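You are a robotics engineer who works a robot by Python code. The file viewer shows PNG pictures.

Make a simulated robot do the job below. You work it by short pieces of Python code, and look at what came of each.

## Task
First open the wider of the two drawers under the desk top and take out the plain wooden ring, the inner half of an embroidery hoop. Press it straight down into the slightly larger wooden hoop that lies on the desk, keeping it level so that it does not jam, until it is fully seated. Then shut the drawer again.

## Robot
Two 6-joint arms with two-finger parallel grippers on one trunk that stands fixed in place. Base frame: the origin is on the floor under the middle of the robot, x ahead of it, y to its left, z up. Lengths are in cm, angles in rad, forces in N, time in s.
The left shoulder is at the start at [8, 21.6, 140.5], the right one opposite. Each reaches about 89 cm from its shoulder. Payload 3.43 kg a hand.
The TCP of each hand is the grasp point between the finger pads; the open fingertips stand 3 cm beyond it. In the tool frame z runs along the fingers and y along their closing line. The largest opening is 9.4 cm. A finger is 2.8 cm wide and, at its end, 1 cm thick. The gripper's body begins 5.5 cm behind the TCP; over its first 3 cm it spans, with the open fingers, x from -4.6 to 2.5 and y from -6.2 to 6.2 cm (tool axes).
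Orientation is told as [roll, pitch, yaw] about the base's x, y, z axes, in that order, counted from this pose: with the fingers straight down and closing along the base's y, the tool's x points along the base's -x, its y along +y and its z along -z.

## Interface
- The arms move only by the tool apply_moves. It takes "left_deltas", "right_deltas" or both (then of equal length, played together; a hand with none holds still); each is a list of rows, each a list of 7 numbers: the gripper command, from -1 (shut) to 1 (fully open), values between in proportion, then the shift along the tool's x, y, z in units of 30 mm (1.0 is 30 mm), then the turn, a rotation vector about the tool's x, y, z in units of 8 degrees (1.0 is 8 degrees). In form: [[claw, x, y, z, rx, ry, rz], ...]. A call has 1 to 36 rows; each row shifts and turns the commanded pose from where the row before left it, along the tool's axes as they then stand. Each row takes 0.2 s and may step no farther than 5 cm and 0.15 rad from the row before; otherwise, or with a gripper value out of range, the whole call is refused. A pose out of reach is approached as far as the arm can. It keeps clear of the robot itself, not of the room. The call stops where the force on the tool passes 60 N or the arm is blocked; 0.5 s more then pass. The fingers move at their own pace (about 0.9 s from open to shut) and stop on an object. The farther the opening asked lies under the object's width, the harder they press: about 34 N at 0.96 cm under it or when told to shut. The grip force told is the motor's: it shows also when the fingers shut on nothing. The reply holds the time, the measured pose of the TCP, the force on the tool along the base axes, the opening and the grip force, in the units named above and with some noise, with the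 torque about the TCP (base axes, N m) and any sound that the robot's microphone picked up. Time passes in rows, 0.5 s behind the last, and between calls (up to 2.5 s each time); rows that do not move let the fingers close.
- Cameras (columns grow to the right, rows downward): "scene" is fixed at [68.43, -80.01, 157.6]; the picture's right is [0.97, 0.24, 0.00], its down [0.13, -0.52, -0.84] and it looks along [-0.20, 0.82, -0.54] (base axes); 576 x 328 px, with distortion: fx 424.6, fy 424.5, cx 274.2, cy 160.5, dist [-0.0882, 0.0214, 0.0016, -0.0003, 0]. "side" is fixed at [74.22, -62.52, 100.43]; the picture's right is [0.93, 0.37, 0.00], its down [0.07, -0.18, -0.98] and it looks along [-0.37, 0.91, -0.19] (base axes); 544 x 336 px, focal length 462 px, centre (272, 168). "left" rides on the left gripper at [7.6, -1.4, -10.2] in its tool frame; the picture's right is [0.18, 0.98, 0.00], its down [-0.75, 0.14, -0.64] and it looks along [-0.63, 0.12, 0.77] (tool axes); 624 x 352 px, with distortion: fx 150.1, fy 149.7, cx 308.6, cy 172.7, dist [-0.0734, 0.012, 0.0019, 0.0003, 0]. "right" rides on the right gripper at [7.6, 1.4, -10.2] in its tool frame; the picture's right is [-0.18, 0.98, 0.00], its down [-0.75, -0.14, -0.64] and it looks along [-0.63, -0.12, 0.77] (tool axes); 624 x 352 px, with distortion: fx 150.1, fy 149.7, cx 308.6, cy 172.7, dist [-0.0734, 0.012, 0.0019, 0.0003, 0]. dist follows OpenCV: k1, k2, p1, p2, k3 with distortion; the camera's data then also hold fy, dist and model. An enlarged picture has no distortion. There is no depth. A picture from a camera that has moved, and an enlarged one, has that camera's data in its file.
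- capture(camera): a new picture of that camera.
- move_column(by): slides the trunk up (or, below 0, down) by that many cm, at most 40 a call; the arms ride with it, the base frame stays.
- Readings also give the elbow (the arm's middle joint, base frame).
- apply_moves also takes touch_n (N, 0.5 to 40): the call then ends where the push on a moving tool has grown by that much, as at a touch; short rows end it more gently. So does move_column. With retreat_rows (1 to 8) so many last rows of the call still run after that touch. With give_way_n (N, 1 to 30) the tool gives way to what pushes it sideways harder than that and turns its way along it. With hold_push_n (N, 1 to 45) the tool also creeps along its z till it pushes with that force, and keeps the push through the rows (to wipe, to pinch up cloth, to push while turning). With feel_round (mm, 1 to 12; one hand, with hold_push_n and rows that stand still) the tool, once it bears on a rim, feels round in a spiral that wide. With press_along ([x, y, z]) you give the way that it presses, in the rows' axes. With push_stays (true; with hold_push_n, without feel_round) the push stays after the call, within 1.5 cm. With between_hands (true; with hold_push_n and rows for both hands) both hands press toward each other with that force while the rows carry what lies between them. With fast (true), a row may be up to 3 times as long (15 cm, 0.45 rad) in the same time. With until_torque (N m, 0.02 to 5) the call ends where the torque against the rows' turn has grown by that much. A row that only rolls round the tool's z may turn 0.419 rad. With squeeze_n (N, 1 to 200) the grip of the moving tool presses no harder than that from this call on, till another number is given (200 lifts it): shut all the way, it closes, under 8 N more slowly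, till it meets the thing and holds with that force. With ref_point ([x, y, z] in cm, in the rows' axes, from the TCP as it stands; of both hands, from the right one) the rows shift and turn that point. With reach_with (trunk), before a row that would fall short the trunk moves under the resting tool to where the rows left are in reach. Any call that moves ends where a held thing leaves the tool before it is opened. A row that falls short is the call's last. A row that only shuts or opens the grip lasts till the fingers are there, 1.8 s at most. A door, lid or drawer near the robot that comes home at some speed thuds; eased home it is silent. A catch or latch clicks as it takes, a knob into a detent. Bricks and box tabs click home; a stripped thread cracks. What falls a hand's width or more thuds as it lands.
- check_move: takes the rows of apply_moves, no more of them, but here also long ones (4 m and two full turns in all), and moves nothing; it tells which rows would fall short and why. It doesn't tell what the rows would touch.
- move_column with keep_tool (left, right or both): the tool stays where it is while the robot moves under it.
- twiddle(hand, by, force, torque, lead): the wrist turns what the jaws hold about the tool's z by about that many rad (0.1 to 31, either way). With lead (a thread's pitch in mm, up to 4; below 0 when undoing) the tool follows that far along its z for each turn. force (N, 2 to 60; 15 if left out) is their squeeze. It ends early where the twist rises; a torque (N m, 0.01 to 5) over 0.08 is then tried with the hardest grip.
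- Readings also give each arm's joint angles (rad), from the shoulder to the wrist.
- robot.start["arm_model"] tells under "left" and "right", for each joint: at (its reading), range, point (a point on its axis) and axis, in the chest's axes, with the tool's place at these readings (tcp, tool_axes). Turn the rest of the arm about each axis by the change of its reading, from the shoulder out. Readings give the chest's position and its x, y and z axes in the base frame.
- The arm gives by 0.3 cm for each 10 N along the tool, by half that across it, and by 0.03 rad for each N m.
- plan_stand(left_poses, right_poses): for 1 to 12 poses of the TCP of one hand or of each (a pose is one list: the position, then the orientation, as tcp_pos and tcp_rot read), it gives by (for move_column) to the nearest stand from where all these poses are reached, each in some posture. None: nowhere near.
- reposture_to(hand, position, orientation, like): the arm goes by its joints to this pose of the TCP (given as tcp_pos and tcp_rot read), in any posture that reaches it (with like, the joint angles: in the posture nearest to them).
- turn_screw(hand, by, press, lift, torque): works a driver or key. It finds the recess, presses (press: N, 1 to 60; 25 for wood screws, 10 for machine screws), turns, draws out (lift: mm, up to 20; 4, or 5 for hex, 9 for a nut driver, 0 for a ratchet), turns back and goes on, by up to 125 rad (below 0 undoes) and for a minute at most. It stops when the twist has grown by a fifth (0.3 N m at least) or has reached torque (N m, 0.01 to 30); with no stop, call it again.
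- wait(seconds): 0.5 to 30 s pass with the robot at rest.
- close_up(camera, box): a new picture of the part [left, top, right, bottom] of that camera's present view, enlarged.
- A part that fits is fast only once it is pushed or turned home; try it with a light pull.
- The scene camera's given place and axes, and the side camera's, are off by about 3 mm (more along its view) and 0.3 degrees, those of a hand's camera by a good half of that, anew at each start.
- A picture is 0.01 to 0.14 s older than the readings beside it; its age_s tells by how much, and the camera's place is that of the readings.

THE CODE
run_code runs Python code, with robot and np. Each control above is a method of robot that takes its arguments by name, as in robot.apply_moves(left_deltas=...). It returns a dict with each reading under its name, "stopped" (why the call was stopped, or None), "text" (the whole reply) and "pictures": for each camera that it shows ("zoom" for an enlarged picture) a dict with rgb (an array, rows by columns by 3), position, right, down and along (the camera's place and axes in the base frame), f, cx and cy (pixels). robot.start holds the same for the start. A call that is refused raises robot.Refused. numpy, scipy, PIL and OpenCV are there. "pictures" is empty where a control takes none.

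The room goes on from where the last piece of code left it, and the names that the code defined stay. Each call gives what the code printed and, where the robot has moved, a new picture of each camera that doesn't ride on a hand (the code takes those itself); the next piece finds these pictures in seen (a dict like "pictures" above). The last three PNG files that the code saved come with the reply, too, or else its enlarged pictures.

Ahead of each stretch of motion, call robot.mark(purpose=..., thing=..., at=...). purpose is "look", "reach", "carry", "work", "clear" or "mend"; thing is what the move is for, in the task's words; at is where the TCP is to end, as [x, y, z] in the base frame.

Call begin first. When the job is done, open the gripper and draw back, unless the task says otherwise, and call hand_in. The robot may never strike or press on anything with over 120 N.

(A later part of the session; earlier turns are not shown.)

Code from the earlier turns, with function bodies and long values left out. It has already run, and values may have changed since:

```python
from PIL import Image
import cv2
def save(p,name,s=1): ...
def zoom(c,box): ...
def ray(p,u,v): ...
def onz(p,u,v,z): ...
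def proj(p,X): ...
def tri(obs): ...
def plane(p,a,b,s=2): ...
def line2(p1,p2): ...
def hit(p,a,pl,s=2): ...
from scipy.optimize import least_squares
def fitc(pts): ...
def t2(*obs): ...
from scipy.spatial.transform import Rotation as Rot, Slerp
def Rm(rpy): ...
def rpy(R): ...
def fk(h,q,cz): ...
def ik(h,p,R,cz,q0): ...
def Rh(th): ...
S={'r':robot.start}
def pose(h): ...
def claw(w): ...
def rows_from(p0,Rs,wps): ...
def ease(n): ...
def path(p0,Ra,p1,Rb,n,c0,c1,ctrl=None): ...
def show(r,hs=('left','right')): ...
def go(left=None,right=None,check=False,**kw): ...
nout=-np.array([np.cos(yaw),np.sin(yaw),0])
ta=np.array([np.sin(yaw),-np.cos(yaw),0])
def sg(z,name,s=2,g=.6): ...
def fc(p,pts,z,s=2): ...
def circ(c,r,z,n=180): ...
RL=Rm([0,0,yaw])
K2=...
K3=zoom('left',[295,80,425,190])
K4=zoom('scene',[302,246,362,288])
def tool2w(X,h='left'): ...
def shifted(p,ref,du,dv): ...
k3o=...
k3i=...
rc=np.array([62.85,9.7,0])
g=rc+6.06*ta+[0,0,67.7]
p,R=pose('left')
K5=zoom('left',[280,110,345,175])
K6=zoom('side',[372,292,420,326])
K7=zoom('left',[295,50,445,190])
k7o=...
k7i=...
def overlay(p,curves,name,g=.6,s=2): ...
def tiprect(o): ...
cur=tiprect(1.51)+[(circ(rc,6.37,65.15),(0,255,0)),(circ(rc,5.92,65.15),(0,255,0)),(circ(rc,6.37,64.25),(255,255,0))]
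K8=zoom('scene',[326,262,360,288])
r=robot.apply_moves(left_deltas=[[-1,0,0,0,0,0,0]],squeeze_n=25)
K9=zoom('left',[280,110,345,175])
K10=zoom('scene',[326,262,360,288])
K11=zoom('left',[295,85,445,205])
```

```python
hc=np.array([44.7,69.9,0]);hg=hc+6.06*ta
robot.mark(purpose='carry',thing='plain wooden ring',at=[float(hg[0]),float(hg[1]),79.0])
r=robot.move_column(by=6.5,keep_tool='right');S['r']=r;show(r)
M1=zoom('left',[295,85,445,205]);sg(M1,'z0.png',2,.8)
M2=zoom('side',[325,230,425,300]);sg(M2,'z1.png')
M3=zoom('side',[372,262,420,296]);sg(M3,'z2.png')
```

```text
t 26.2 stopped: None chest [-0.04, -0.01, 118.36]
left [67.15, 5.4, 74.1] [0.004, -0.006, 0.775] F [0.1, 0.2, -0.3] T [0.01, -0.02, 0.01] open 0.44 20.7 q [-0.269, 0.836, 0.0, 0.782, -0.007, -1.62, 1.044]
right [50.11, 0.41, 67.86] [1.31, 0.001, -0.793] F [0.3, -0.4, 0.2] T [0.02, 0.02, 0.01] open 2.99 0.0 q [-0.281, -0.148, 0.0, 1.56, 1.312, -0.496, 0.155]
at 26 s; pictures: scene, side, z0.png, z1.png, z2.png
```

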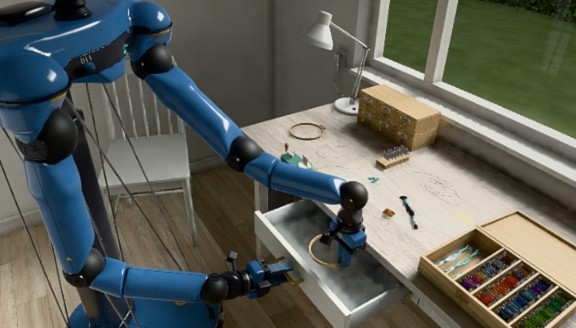

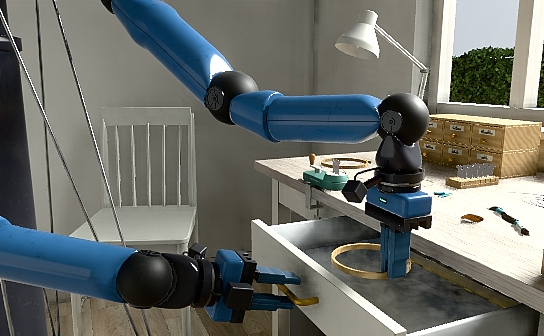

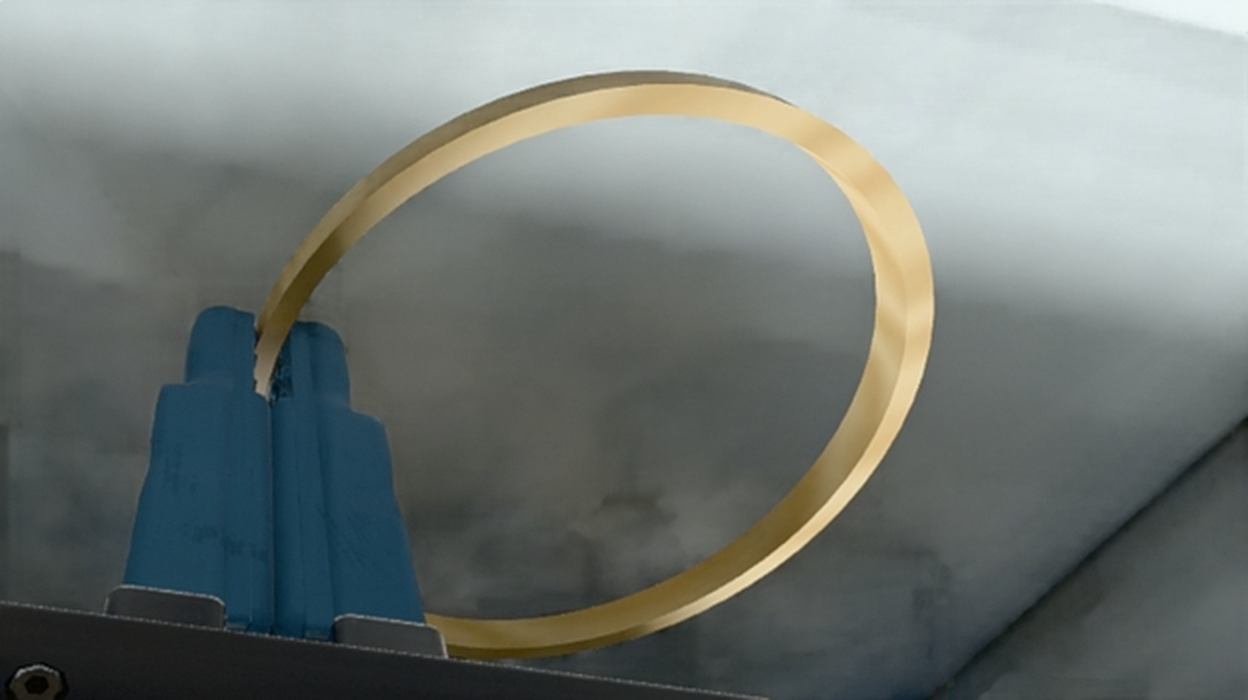

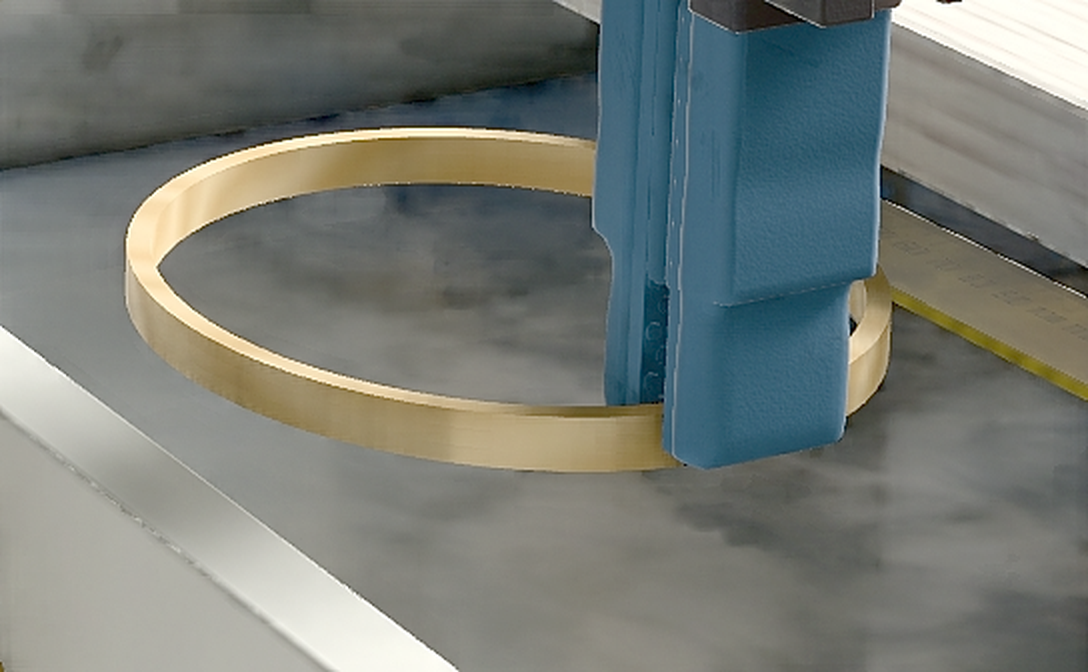

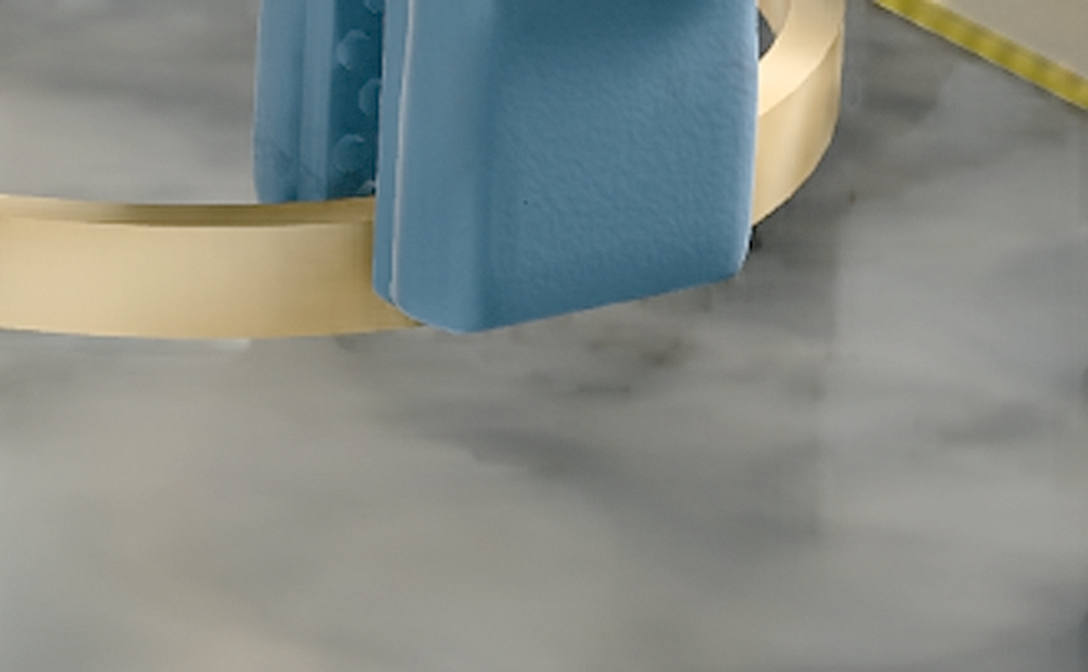

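```python
from scipy.interpolate import PchipInterpolator, CubicSpline
def spl(pts,Ra,Rb,n,c0,c1):
    pts=np.array(pts,float);d=np.r_[0,np.cumsum(np.linalg.norm(np.diff(pts,axis=0),axis=1))];f=PchipInterpolator(d/d[-1],pts)
    v=np.minimum(1,np.minimum(np.arange(n)+1,n-np.arange(n))/5.);ss=np.cumsum(v)/v.sum()
    rv=Rot.from_matrix(Ra.T@Rb).as_rotvec()
    return [(f(s),Ra@Rot.from_rotvec(rv*s).as_matrix(),c0+(c1-c0)*s) for s in ss]
p,R=pose('left');Rg=R.copy()
pts=[p,[66.6,5.2,79],[67.2,9,82],[69,22,82.6],[68.3,35,82.6],[64.3,47.3,82.6],[57.3,58,82.4],[hg[0],hg[1],81.0]]
wl=spl(pts,R,R,30,-1,-1)
q=S['r']['left_joint angles'];ms=[]
for w in wl:
    q,e,m=ik('left',w[0],w[1],118.36,q);ms.append(m)
print(ms);print([(round(float((w[0]-[66.7,16.9,0])@nout-6.4),1),round(float(w[0][2]-3.43),1)) for w in wl[:8]])
if min(ms)>0.03:
    r=go(wl)
    N0=zoom('left',[285,75,455,210]);sg(N0,'z0.png',2,1)
    N1=zoom('side',[312,140,382,180]);sg(N1,'z1.png',2,1)
    N2=zoom('scene',[282,114,334,146]);sg(N2,'z2.png',2,1)
```

```text
[0.37, 0.32, 0.26, 0.21, 0.15, 0.13, 0.12, 0.13, 0.13, 0.13, 0.14, 0.14, 0.14, 0.15, 0.17, 0.17, 0.17, 0.17, 0.17, 0.17, 0.16, 0.16, 0.16, 0.15, 0.15, 0.15, 0.15, 0.15, 0.15, 0.15]
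[(1.5, 71.3), (1.7, 72.6), (1.8, 74.3), (1.8, 76.1), (-0.1, 78.1), (-2.2, 78.7), (-4.5, 78.9), (-6.8, 79.1)]
t 32.6 stopped: None chest [-0.06, 0.01, 118.36]
left [48.72, 65.62, 80.9] [0.004, -0.006, 0.775] F [0.4, 0.6, -0.1] T [-0.02, 0.0, 0.04] open 0.44 21.2 q [0.824, 0.791, 0.0, 1.086, -0.005, -1.871, -0.049]
right [50.08, 0.44, 68.0] [1.308, 0.001, -0.793] F [0.5, 0.4, 0.3] T [-0.02, 0.0, 0.02] open 2.99 0.0 q [-0.281, -0.148, 0.0, 1.562, 1.309, -0.497, 0.159]
   left joints allow a turn about the tool's z of: [2.967, -2.967]
at 33 s; pictures: scene, side, z0.png, z1.png, z2.png
```

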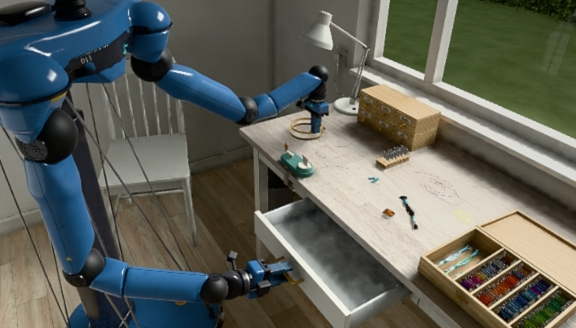

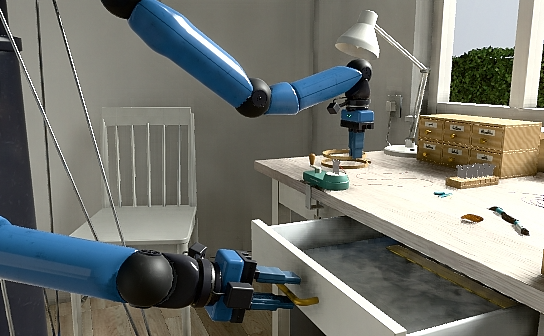

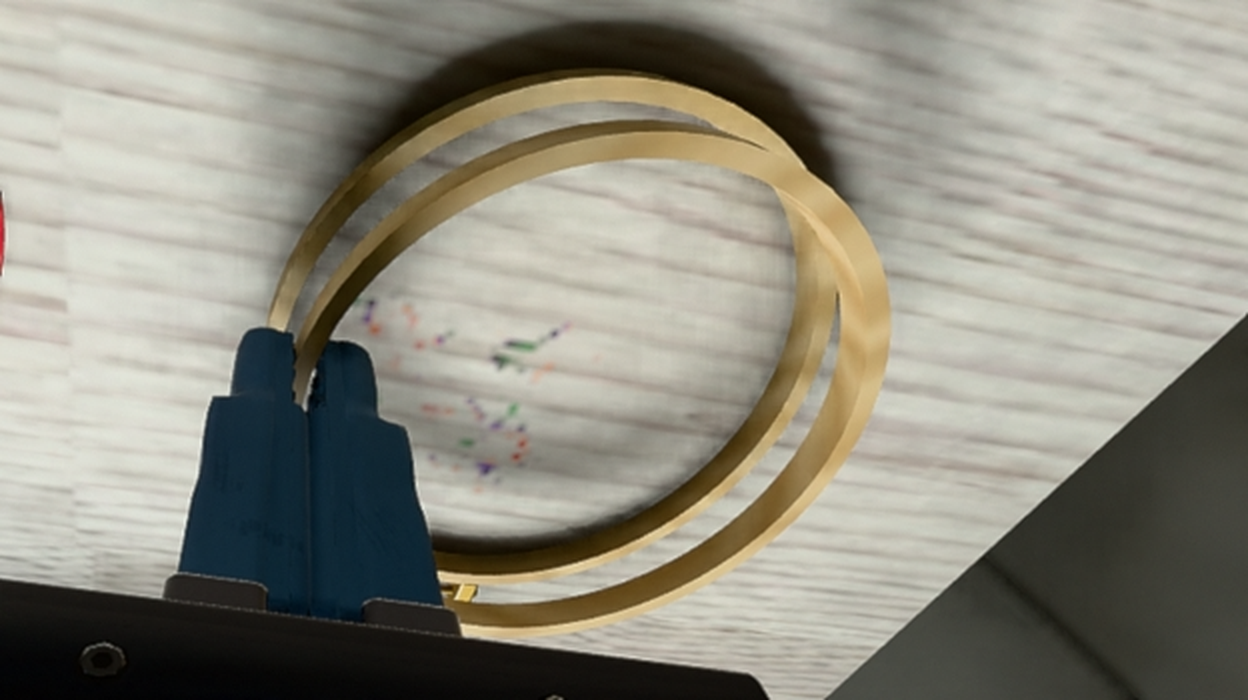

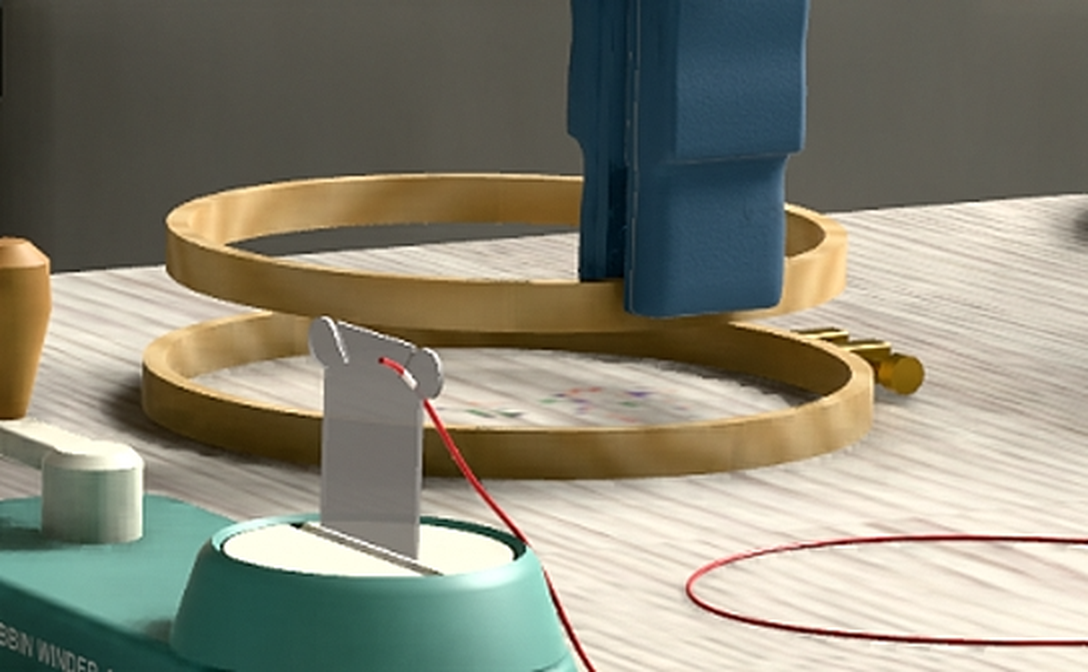

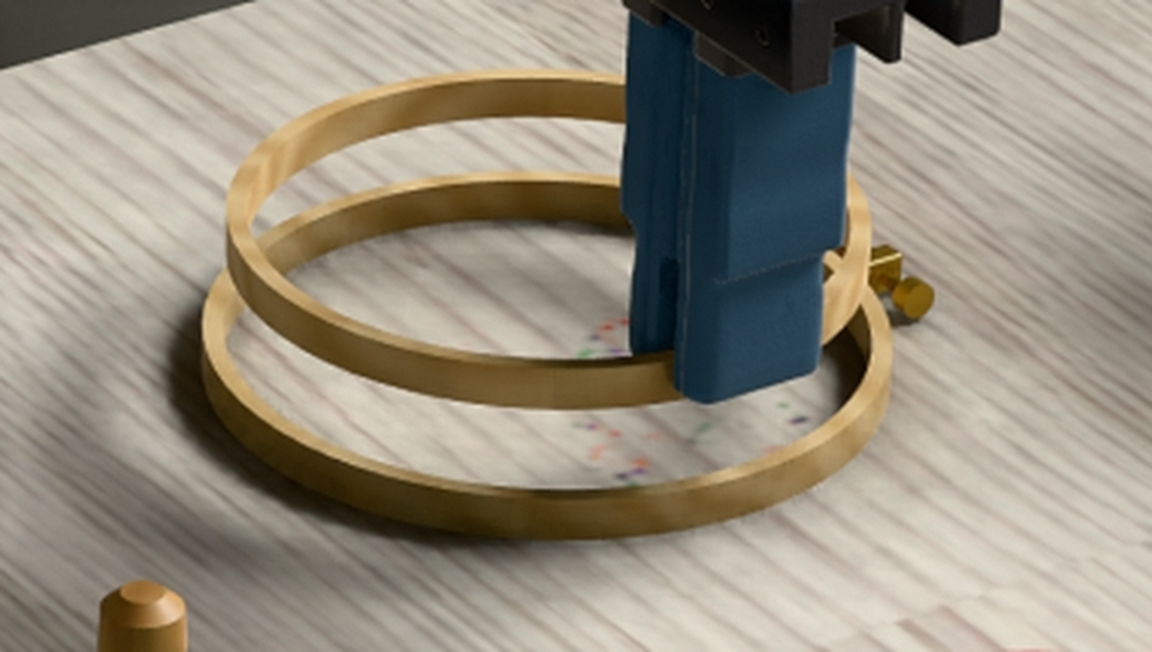

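```python
from scipy.ndimage import map_coordinates, gaussian_filter
HC=np.array([44.6,69.8,75.9])
# x: dx,dy,dz,tiltx,tilty, ro,ri,Ro,Ri,h,H, then 3 offsets per camera
def bodies(x):
    return [(HC+x[:3],Rot.from_rotvec([x[3],x[4],0]).as_matrix(),x[5],x[6],x[9]),(HC,np.eye(3),x[7],x[8],x[10])]
def cpts(x,b,io,tb,a):
    c,Rb,ro,ri,h=bodies(x)[b];r=(ro,ri)[io]
    return c+np.stack([r*np.cos(a),r*np.sin(a),a*0-h*tb],1)@Rb.T
def visible(x,X,cam,nb=(0,1)):
    d=cam-X;d/=np.linalg.norm(d,axis=1)[:,None];t=np.r_[np.arange(.05,2,.05),np.arange(2,16,.1)]
    Q=X[:,None]+d[:,None]*t[None,:,None];ok=np.ones(len(X),bool)
    for b in nb:
        c,Rb,ro,ri,h=bodies(x)[b];L=(Q-c)@Rb;rr=np.hypot(L[...,0],L[...,1])
        ok&=~((rr<ro-.003)&(rr>ri+.003)&(L[...,2]<-.003)&(L[...,2]>-h+.003)).any(1)
    return ok
def edges(x,cams,win,nb=(0,1)):
    obs=[];a=np.linspace(0,2*np.pi,200,endpoint=False)
    for k,p in enumerate(cams):
        off=x[11+3*k:14+3*k];im=gaussian_filter((p['rgb']/255.)**.7,(.7,.7,0));raw=p['rgb'].astype(float)
        bad=cv2.dilate(((raw[...,2]>raw[...,0]+12)).astype(np.uint8),np.ones((9,9)))
        if 'bad' in p: bad=bad|p['bad']
        wood=cv2.dilate(((raw[...,0]-raw[...,2])>.25*raw[...,0]+4).astype(np.uint8),np.ones((7,7)))
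        C=[]
        for b in nb:
          for io in (0,1):
            for tb in (0,1):
                X=cpts(x,b,io,tb,a);v=visible(x,X,p['position']-off,nb);uv=proj(p,X+off)
                tg=proj(p,cpts(x,b,io,tb,a+.01)+off)-uv;n=np.stack([-tg[:,1],tg[:,0]],1);n/=np.linalg.norm(n,axis=1)[:,None]
                af=np.linspace(0,2*np.pi,1600,endpoint=False);uf=proj(p,cpts(x,b,io,tb,af)+off)[np.repeat(v,8)]
                C.append((b,io,tb,v,uv,n,uf))
        from scipy.spatial import cKDTree
        for i,(b,io,tb,v,uv,n,_) in enumerate(C):
            T=cKDTree(np.vstack([c[6] for j,c in enumerate(C) if j!=i]))
            v=v&(T.query(uv)[0]>win+1.5)&(uv[:,0]>5)&(uv[:,1]>5)&(uv[:,0]<im.shape[1]-6)&(uv[:,1]<im.shape[0]-6)
            idx=np.where(v)[0];ii=np.round(uv[idx]).astype(int);idx=idx[(bad[ii[:,1],ii[:,0]]==0)&(wood[ii[:,1],ii[:,0]]>0)]
            if not len(idx): continue
            s=np.arange(-win-.25,win+.26,.25);Q=uv[idx,None]+n[idx,None]*s[None,:,None]
            pr=np.stack([map_coordinates(im[...,c],[Q[...,1],Q[...,0]],order=3) for c in range(3)],-1)
            gm=np.linalg.norm(pr[:,2:]-pr[:,:-2],axis=2);j=gm.argmax(1);ok=(j>0)&(j<gm.shape[1]-1)&(gm.max(1)>.02)
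            if ok.any(): obs.append((k,b,io,tb,a[idx][ok],(uv[idx]+n[idx]*s[1:-1][j][:,None])[ok],n[idx][ok]))
    return obs
def fit(x0,cams,wins=(4,3,2,2),nb=(0,1),pw=None):
    x=np.array(x0,float);w=np.ones(len(x))*.3 if pw is None else pw
    for win in wins:
        obs=edges(x,cams,win,nb)
        def f(y): return np.concatenate([((proj(cams[k],cpts(y,b,io,tb,a)+y[11+3*k:14+3*k])-uv)*n).sum(1) for k,b,io,tb,a,uv,n in obs]+[w*(y-x0)])
        r=least_squares(f,x,loss='soft_l1',f_scale=.5);x=r.x
    print('n',len(r.fun),'med',np.median(np.abs(r.fun)));return x
def draw(x,cams,nb=(0,1)):
    a=np.linspace(0,2*np.pi,200)
    for k,p in enumerate(cams[:3]):
        cur=[]
        for b in nb:
          for io in (0,1):
            for tb in (0,1):
                X=cpts(x,b,io,tb,a);off=x[11+3*k:14+3*k];v=visible(x,X,p['position']-off,nb)
                cur+=[(X[i:i+2]+off,((255,0,0),(0,0,255))[b]) for i in range(0,199,2) if v[i]]
        overlay(p,cur,f'z{k}.png',1)
n0h=[(272,315),(315,227),(400,146),(500,95),(600,75),(700,94),(780,143),(837,300),(810,395),(740,483),(640,550),(500,584)]
n0r=[(320,322),(380,245),(470,180),(560,143),(660,131),(760,148),(840,200),(890,310),(865,420),(790,525),(680,600),(520,638)]
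print(fc(N0,n0h,75.9),fc(N0,n0r,78.4))
n1h=[(142,365),(200,323),(873,381),(800,411),(560,433),(300,420),(190,398)];n1r=[(166,219),(250,187),(450,173),(848,237),(500,287),(300,271),(200,248)]
print(fc(N1,n1h,75.9),fc(N1,n1r,78.4))
n2h=[(202,328),(350,200),(540,171),(892,345),(790,462),(580,500),(330,457),(240,405)];n2r=[(227,215),(320,110),(530,69),(872,228),(570,368),(400,350),(270,287)]
print(fc(N2,n2h,75.9),fc(N2,n2r,78.4))
```

```text
(array([44.69 , 69.934,  6.801]), np.float64(0.06346024395942784)) (array([44.626, 69.919,  6.344]), np.float64(0.07660792711313125))
(array([44.164, 68.538,  6.806]), np.float64(0.16317235537183628)) (array([44.084, 69.308,  6.493]), np.float64(0.16984365826251313))
(array([45.026, 70.537,  6.88 ]), np.float64(0.11570108606705976)) (array([44.92 , 70.724,  6.39 ]), np.float64(0.07843023652197179))
at 33 s; pictures: none, as the robot has not moved
```

```python
def cardmask(p):
    m=np.zeros(p['rgb'].shape[:2],np.uint8)
    poly=np.array([onz(N1,u/2,v/2,80) for u,v in [(300,305),(455,345),(455,400),(500,500),(310,500),(300,370)]])
    cv2.fillPoly(m,[np.round(proj(p,poly)).astype(np.int32)],1);p['bad']=m;return p
cardmask(N1)
x0=np.r_[-.1,-.05,2.6,0,0,6.37,5.92,6.88,6.43,.9,.9, .09,.2,-.15, -.38,-1.1,0, .42,.74,0]
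man=[(0,1,n0h),(0,0,n0r),(1,1,n1h),(1,0,n1r),(2,1,n2h),(2,0,n2r)];cams=[N0,N1,N2]
def fm(y):
    out=[];af=np.linspace(0,2*np.pi,3000)
    for k,b,pts in man:
        uv=(proj(cams[k],cpts(y,b,0,0,af)+y[11+3*k:14+3*k])+.5)*2-.5
        out+= [cv2.pointPolygonTest(uv.astype(np.float32),(float(u),float(v)),True) for u,v in pts]
    w=np.ones(len(y))*2;w[3:5]=500;w[5:11]=50
    return np.r_[out,w*(y-x0)]
x1=least_squares(lambda y:fm(y-1),x0+1,diff_step=1e-3).x-1;print(x1)
x2=fit(x1,cams,wins=(3,2,2,1.5));print(x2);draw(x2,cams)
```

```text
[-0.067 -0.107  2.65   0.003 -0.003  6.361  5.92   6.871  6.43   0.9
  0.9    0.089  0.259 -0.2   -0.473 -0.465 -0.142  0.442  0.659  0.035]
n 1889 med 0.24106585890528615
[-0.07  -0.091  2.634  0.002 -0.002  6.358  5.952  6.862  6.446  0.896
  0.896  0.083  0.223 -0.193 -0.556  0.03  -0.176  0.477  0.337  0.253]
at 33 s; pictures: z0.png, z1.png, z2.png
```

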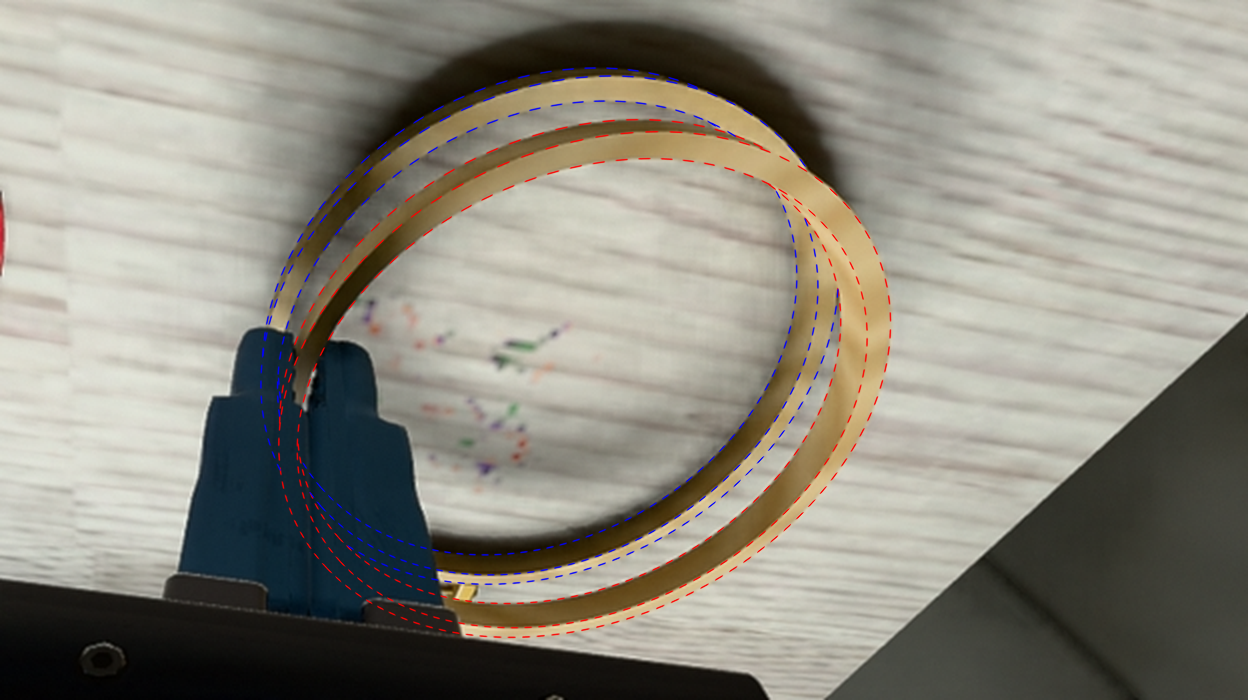

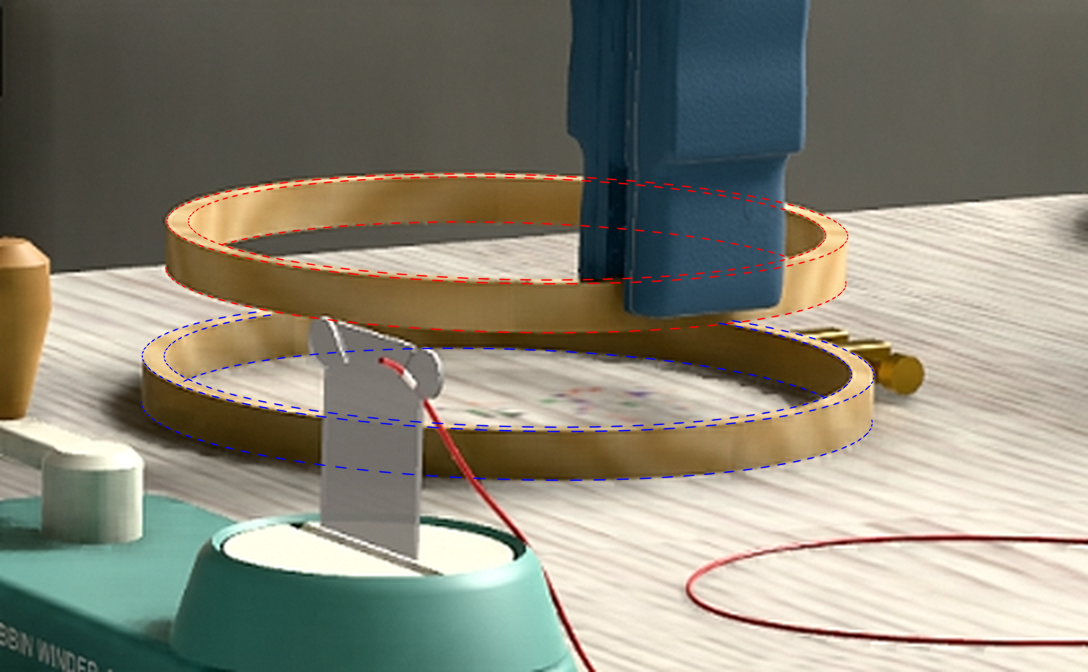

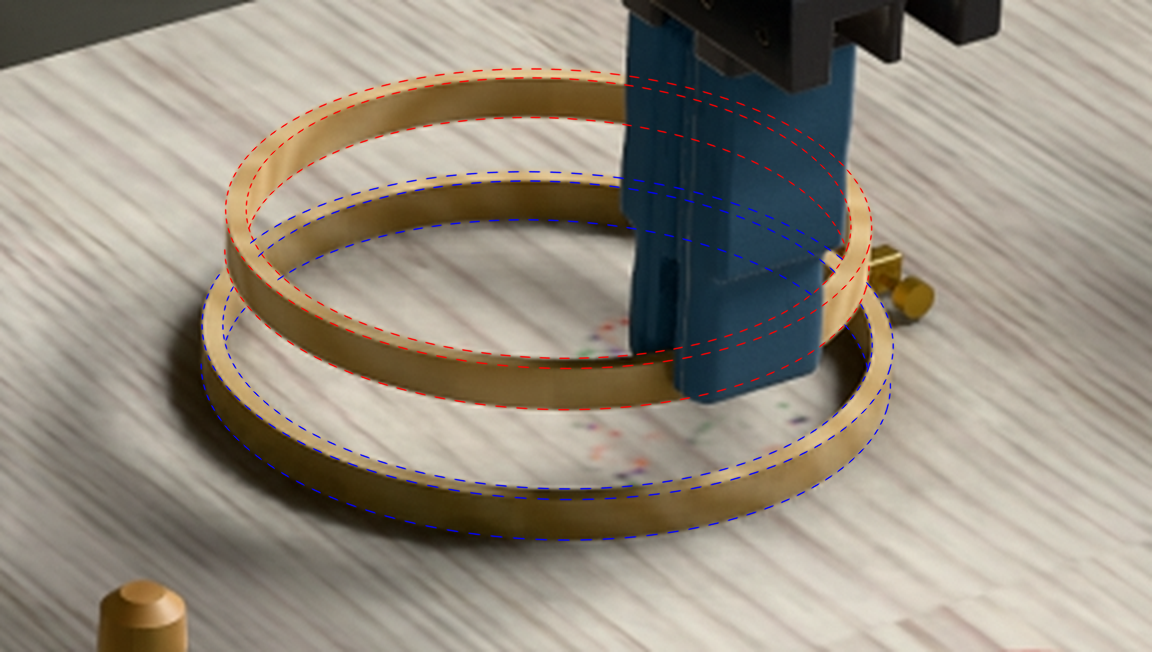

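```python
def rel(h,d,n,c0,c1=None,rv=None,**kw):
    p,R=pose(h);Rb=R if rv is None else Rot.from_rotvec(rv).as_matrix()@R
    return go(**{h:path(p,R,p+np.array(d),Rb,n,c0,c0 if c1 is None else c1)},**kw)
def shots(): return [zoom('left',[285,75,455,210]),cardmask(zoom('side',[312,140,382,180])),zoom('scene',[282,114,334,146])]
p_before=pose('left')[0]
r=rel('left',[.07,.09,-1.45],4,-1,touch_n=4)
cams=shots();d=pose('left')[0]-p_before;print(d)
xi=x2.copy();xi[:3]+=d
x3=fit(xi,cams,wins=(5,4,3,2,2,1.5));print(x3);draw(x3,cams)
```

```text
t 33.7 stopped: None chest [-0.04, 0.01, 118.36]
left [48.8, 65.53, 79.37] [0.004, -0.004, 0.775] F [-0.4, -0.5, -0.2] T [0.01, 0.02, -0.03] open 0.44 20.7 q [0.822, 0.785, 0.0, 1.047, -0.005, -1.827, -0.049]
right [50.09, 0.44, 68.0] [1.308, 0.001, -0.793] F [1.0, -0.2, 0.5] T [0.01, 0.0, -0.02] open 2.99 0.0 q [-0.281, -0.148, 0.0, 1.562, 1.307, -0.497, 0.159]
   left joints allow a turn about the tool's z of: [2.967, -2.967]
[ 0.08 -0.09 -1.53]
n 1523 med 0.23826773582154664
[ 0.008 -0.049  1.12   0.001  0.     6.358  5.946  6.854  6.459  0.898
  0.897  0.04   0.26  -0.302 -0.555  0.011 -0.177  0.476  0.34   0.25 ]
at 34 s; pictures: scene, side, z0.png, z1.png, z2.png
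```

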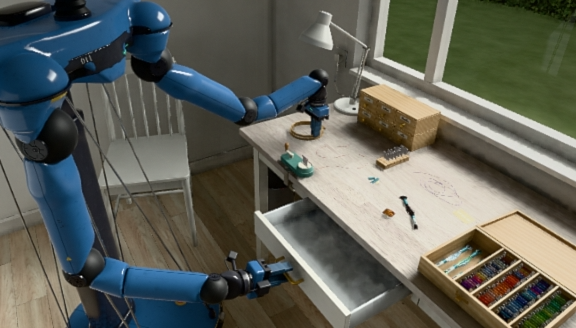

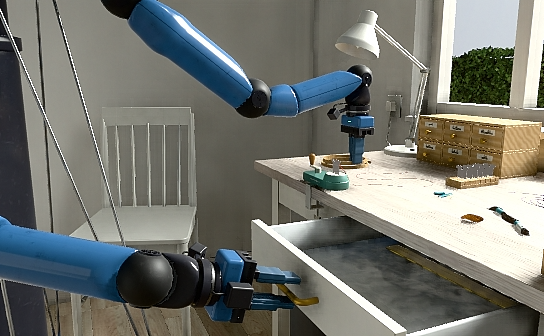

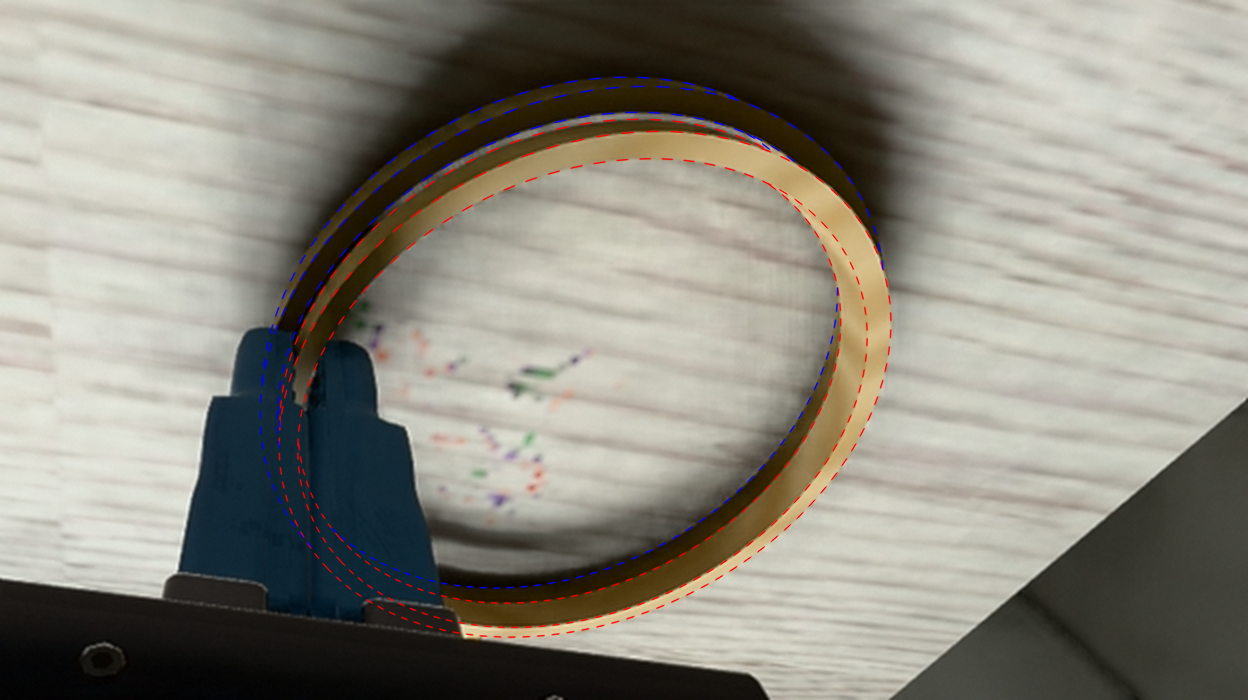

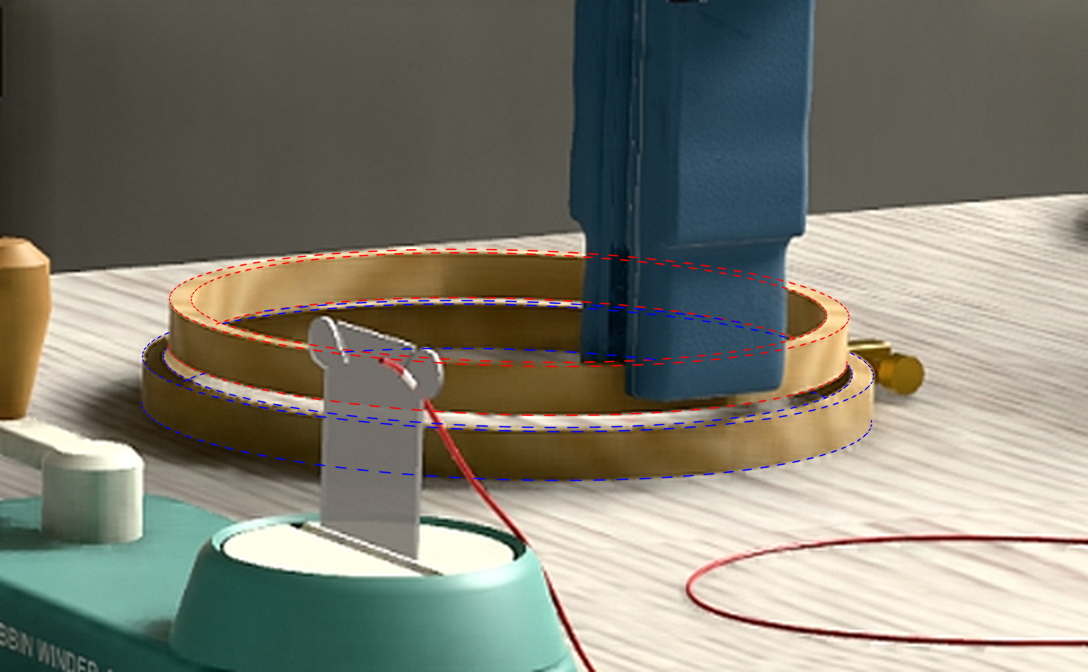

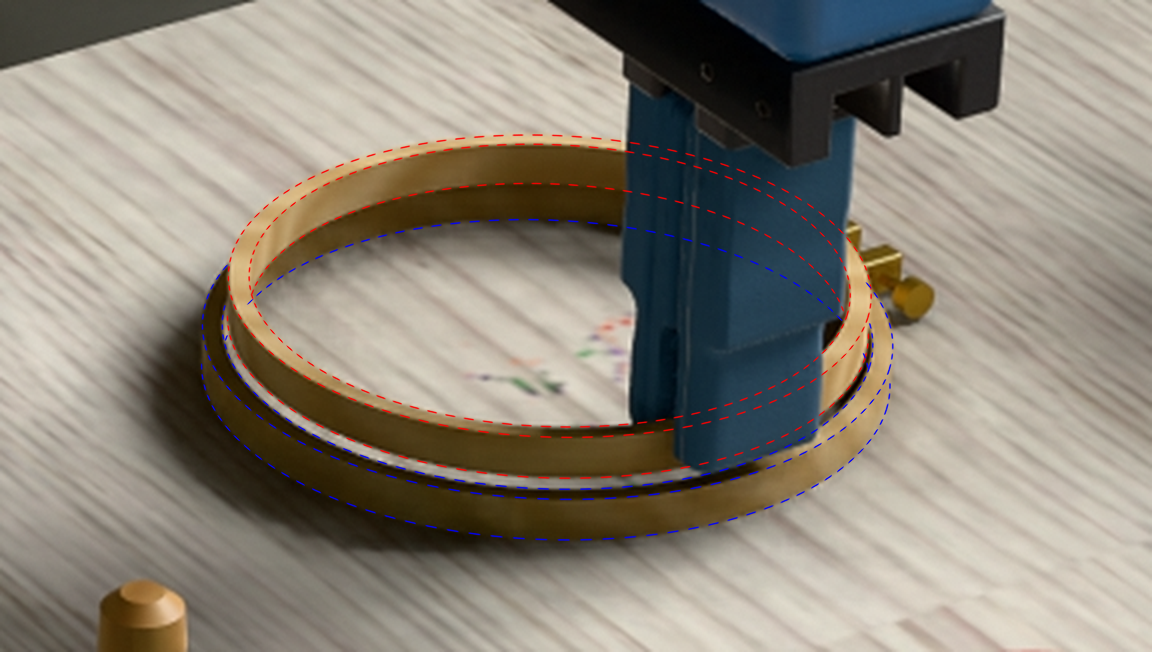

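```python
p,R=pose('left')
robot.mark(purpose='work',thing='plain wooden ring into the wooden hoop',at=[float(p[0]),float(p[1]),float(p[2]-.65)])
w=[(p+[0,.04,-.1*(i+1)],R,-1) for i in range(7)]
r=go(w,touch_n=4)
cams=shots();d=pose('left')[0]-p;print(d)
xi=x3.copy();xi[2]+=d[2];xi[1]+=.04
pw=np.ones(20)*.3;pw[5:11]=300;pw[14:]=50
x4=fit(xi,cams,wins=(5,4,3,2,2,1.5),pw=pw);print(x4)
for i,z in enumerate(cams): sg(z,f'z{i}.png',2,.8)
```

```text
t 35.3 stopped: None chest [-0.06, -0.01, 118.36]
left [48.67, 65.8, 78.95] [0.004, -0.006, 0.775] F [0.2, 0.6, -0.2] T [-0.04, 0.01, 0.0] open 0.44 20.5 q [0.824, 0.785, 0.0, 1.03, -0.005, -1.81, -0.051]
right [50.08, 0.43, 68.01] [1.308, 0.001, -0.793] F [-0.4, 0.9, -0.4] T [-0.02, 0.01, -0.04] open 2.99 0.1 q [-0.281, -0.148, 0.0, 1.562, 1.309, -0.497, 0.159]
   left joints allow a turn about the tool's z of: [2.967, -2.967]
[-0.13  0.27 -0.42]
n 1144 med 0.21895733158848613
[-0.036  0.086  0.538  0.002 -0.001  6.359  5.945  6.854  6.455  0.902
  0.899  0.189  0.205 -0.302 -0.552  0.017 -0.177  0.476  0.34   0.251]
at 35 s; pictures: scene, side, z0.png, z1.png, z2.png
```

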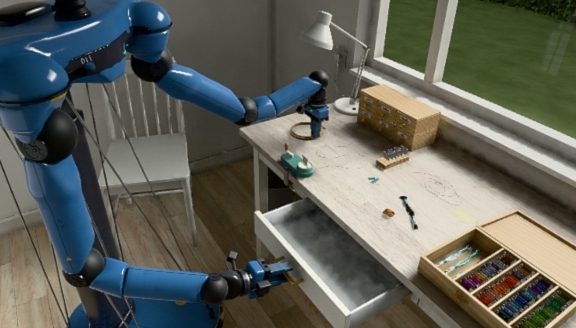

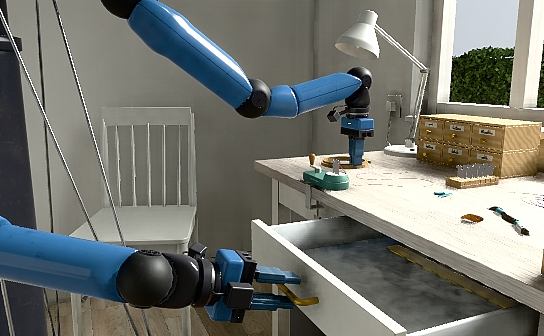

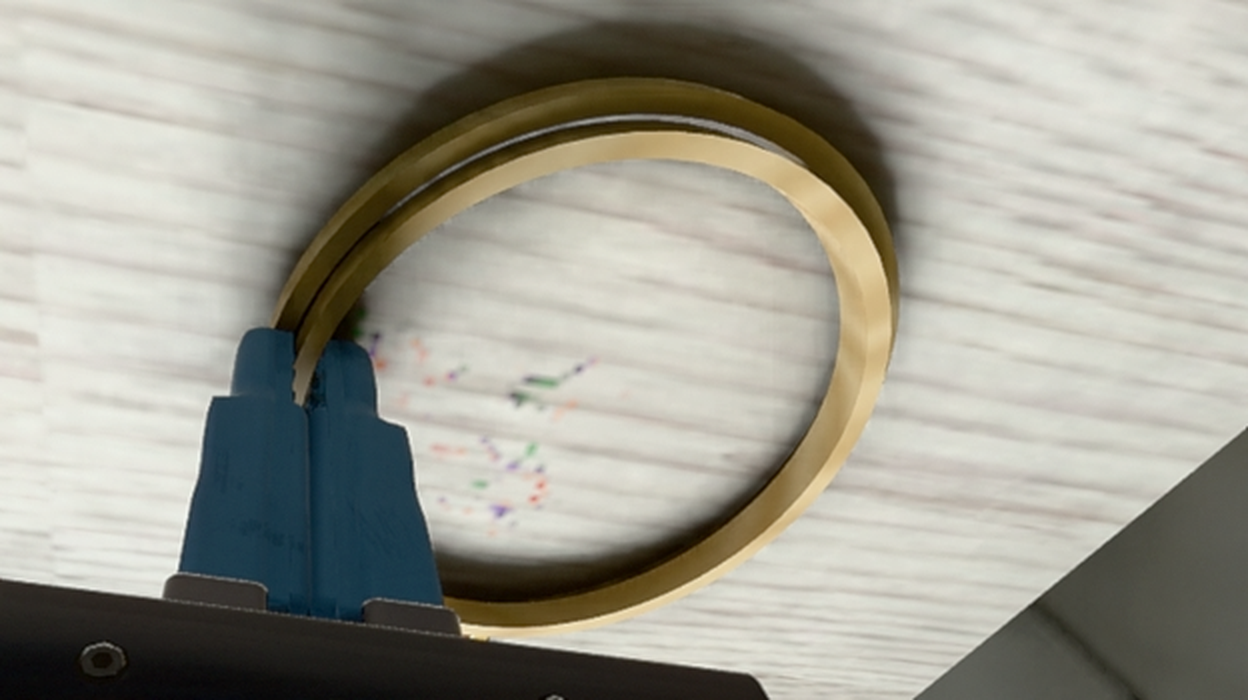

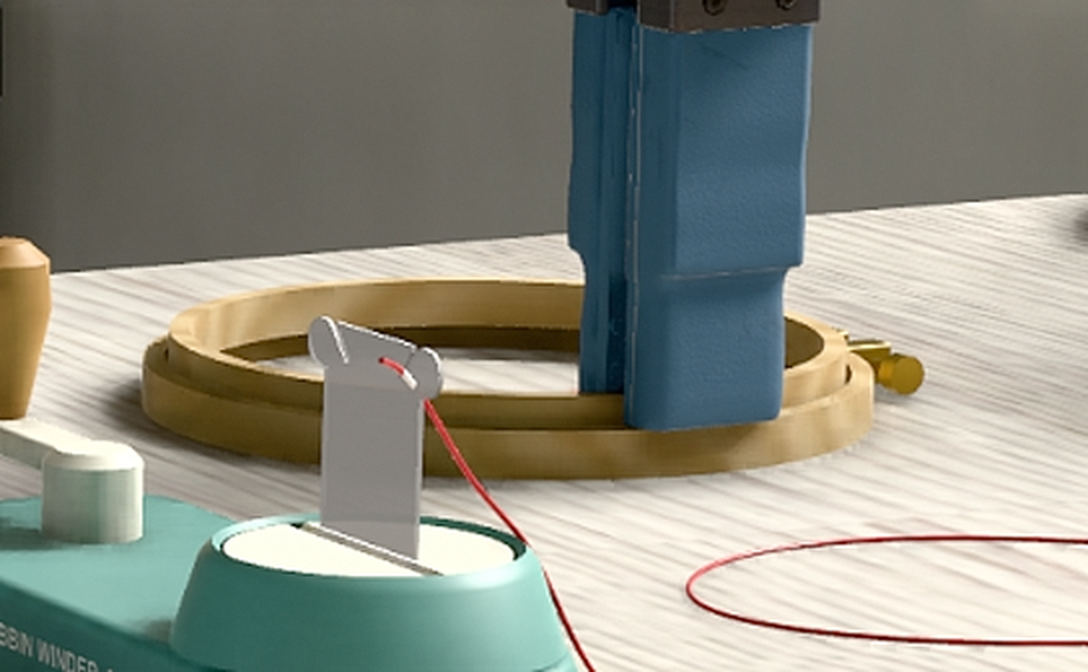

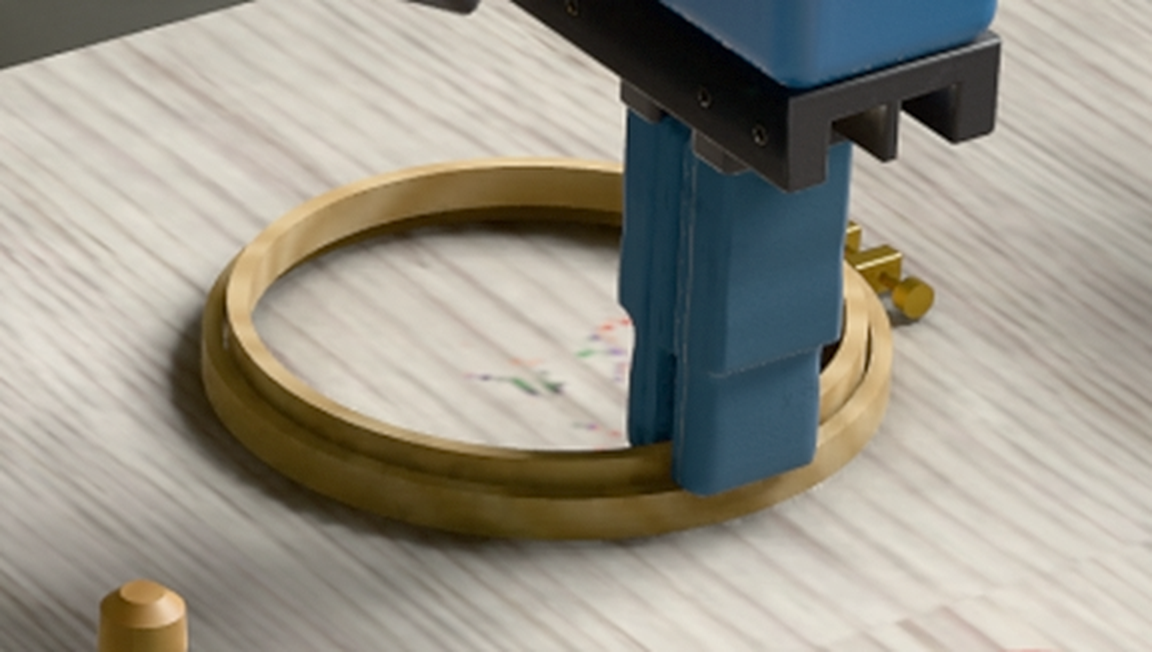

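```python
r=robot.apply_moves(left_deltas=[[claw(1.5),0,0,0,0,0,0]]);S['r']=r;show(r,['left'])
cams=shots()
for i,z in enumerate(cams): sg(z,f'z{i}.png',2,.8)
```

```text
t 36.3 stopped: None chest [-0.07, -0.02, 118.36]
left [48.68, 65.81, 78.95] [0.004, -0.006, 0.775] F [-0.5, 0.6, 3.2] T [-0.02, -0.01, 0.02] open 1.56 0.0 q [0.826, 0.785, 0.0, 1.028, -0.003, -1.808, -0.051]
   left joints allow a turn about the tool's z of: [2.967, -2.967]
at 36 s; pictures: scene, side, z0.png, z1.png, z2.png
```

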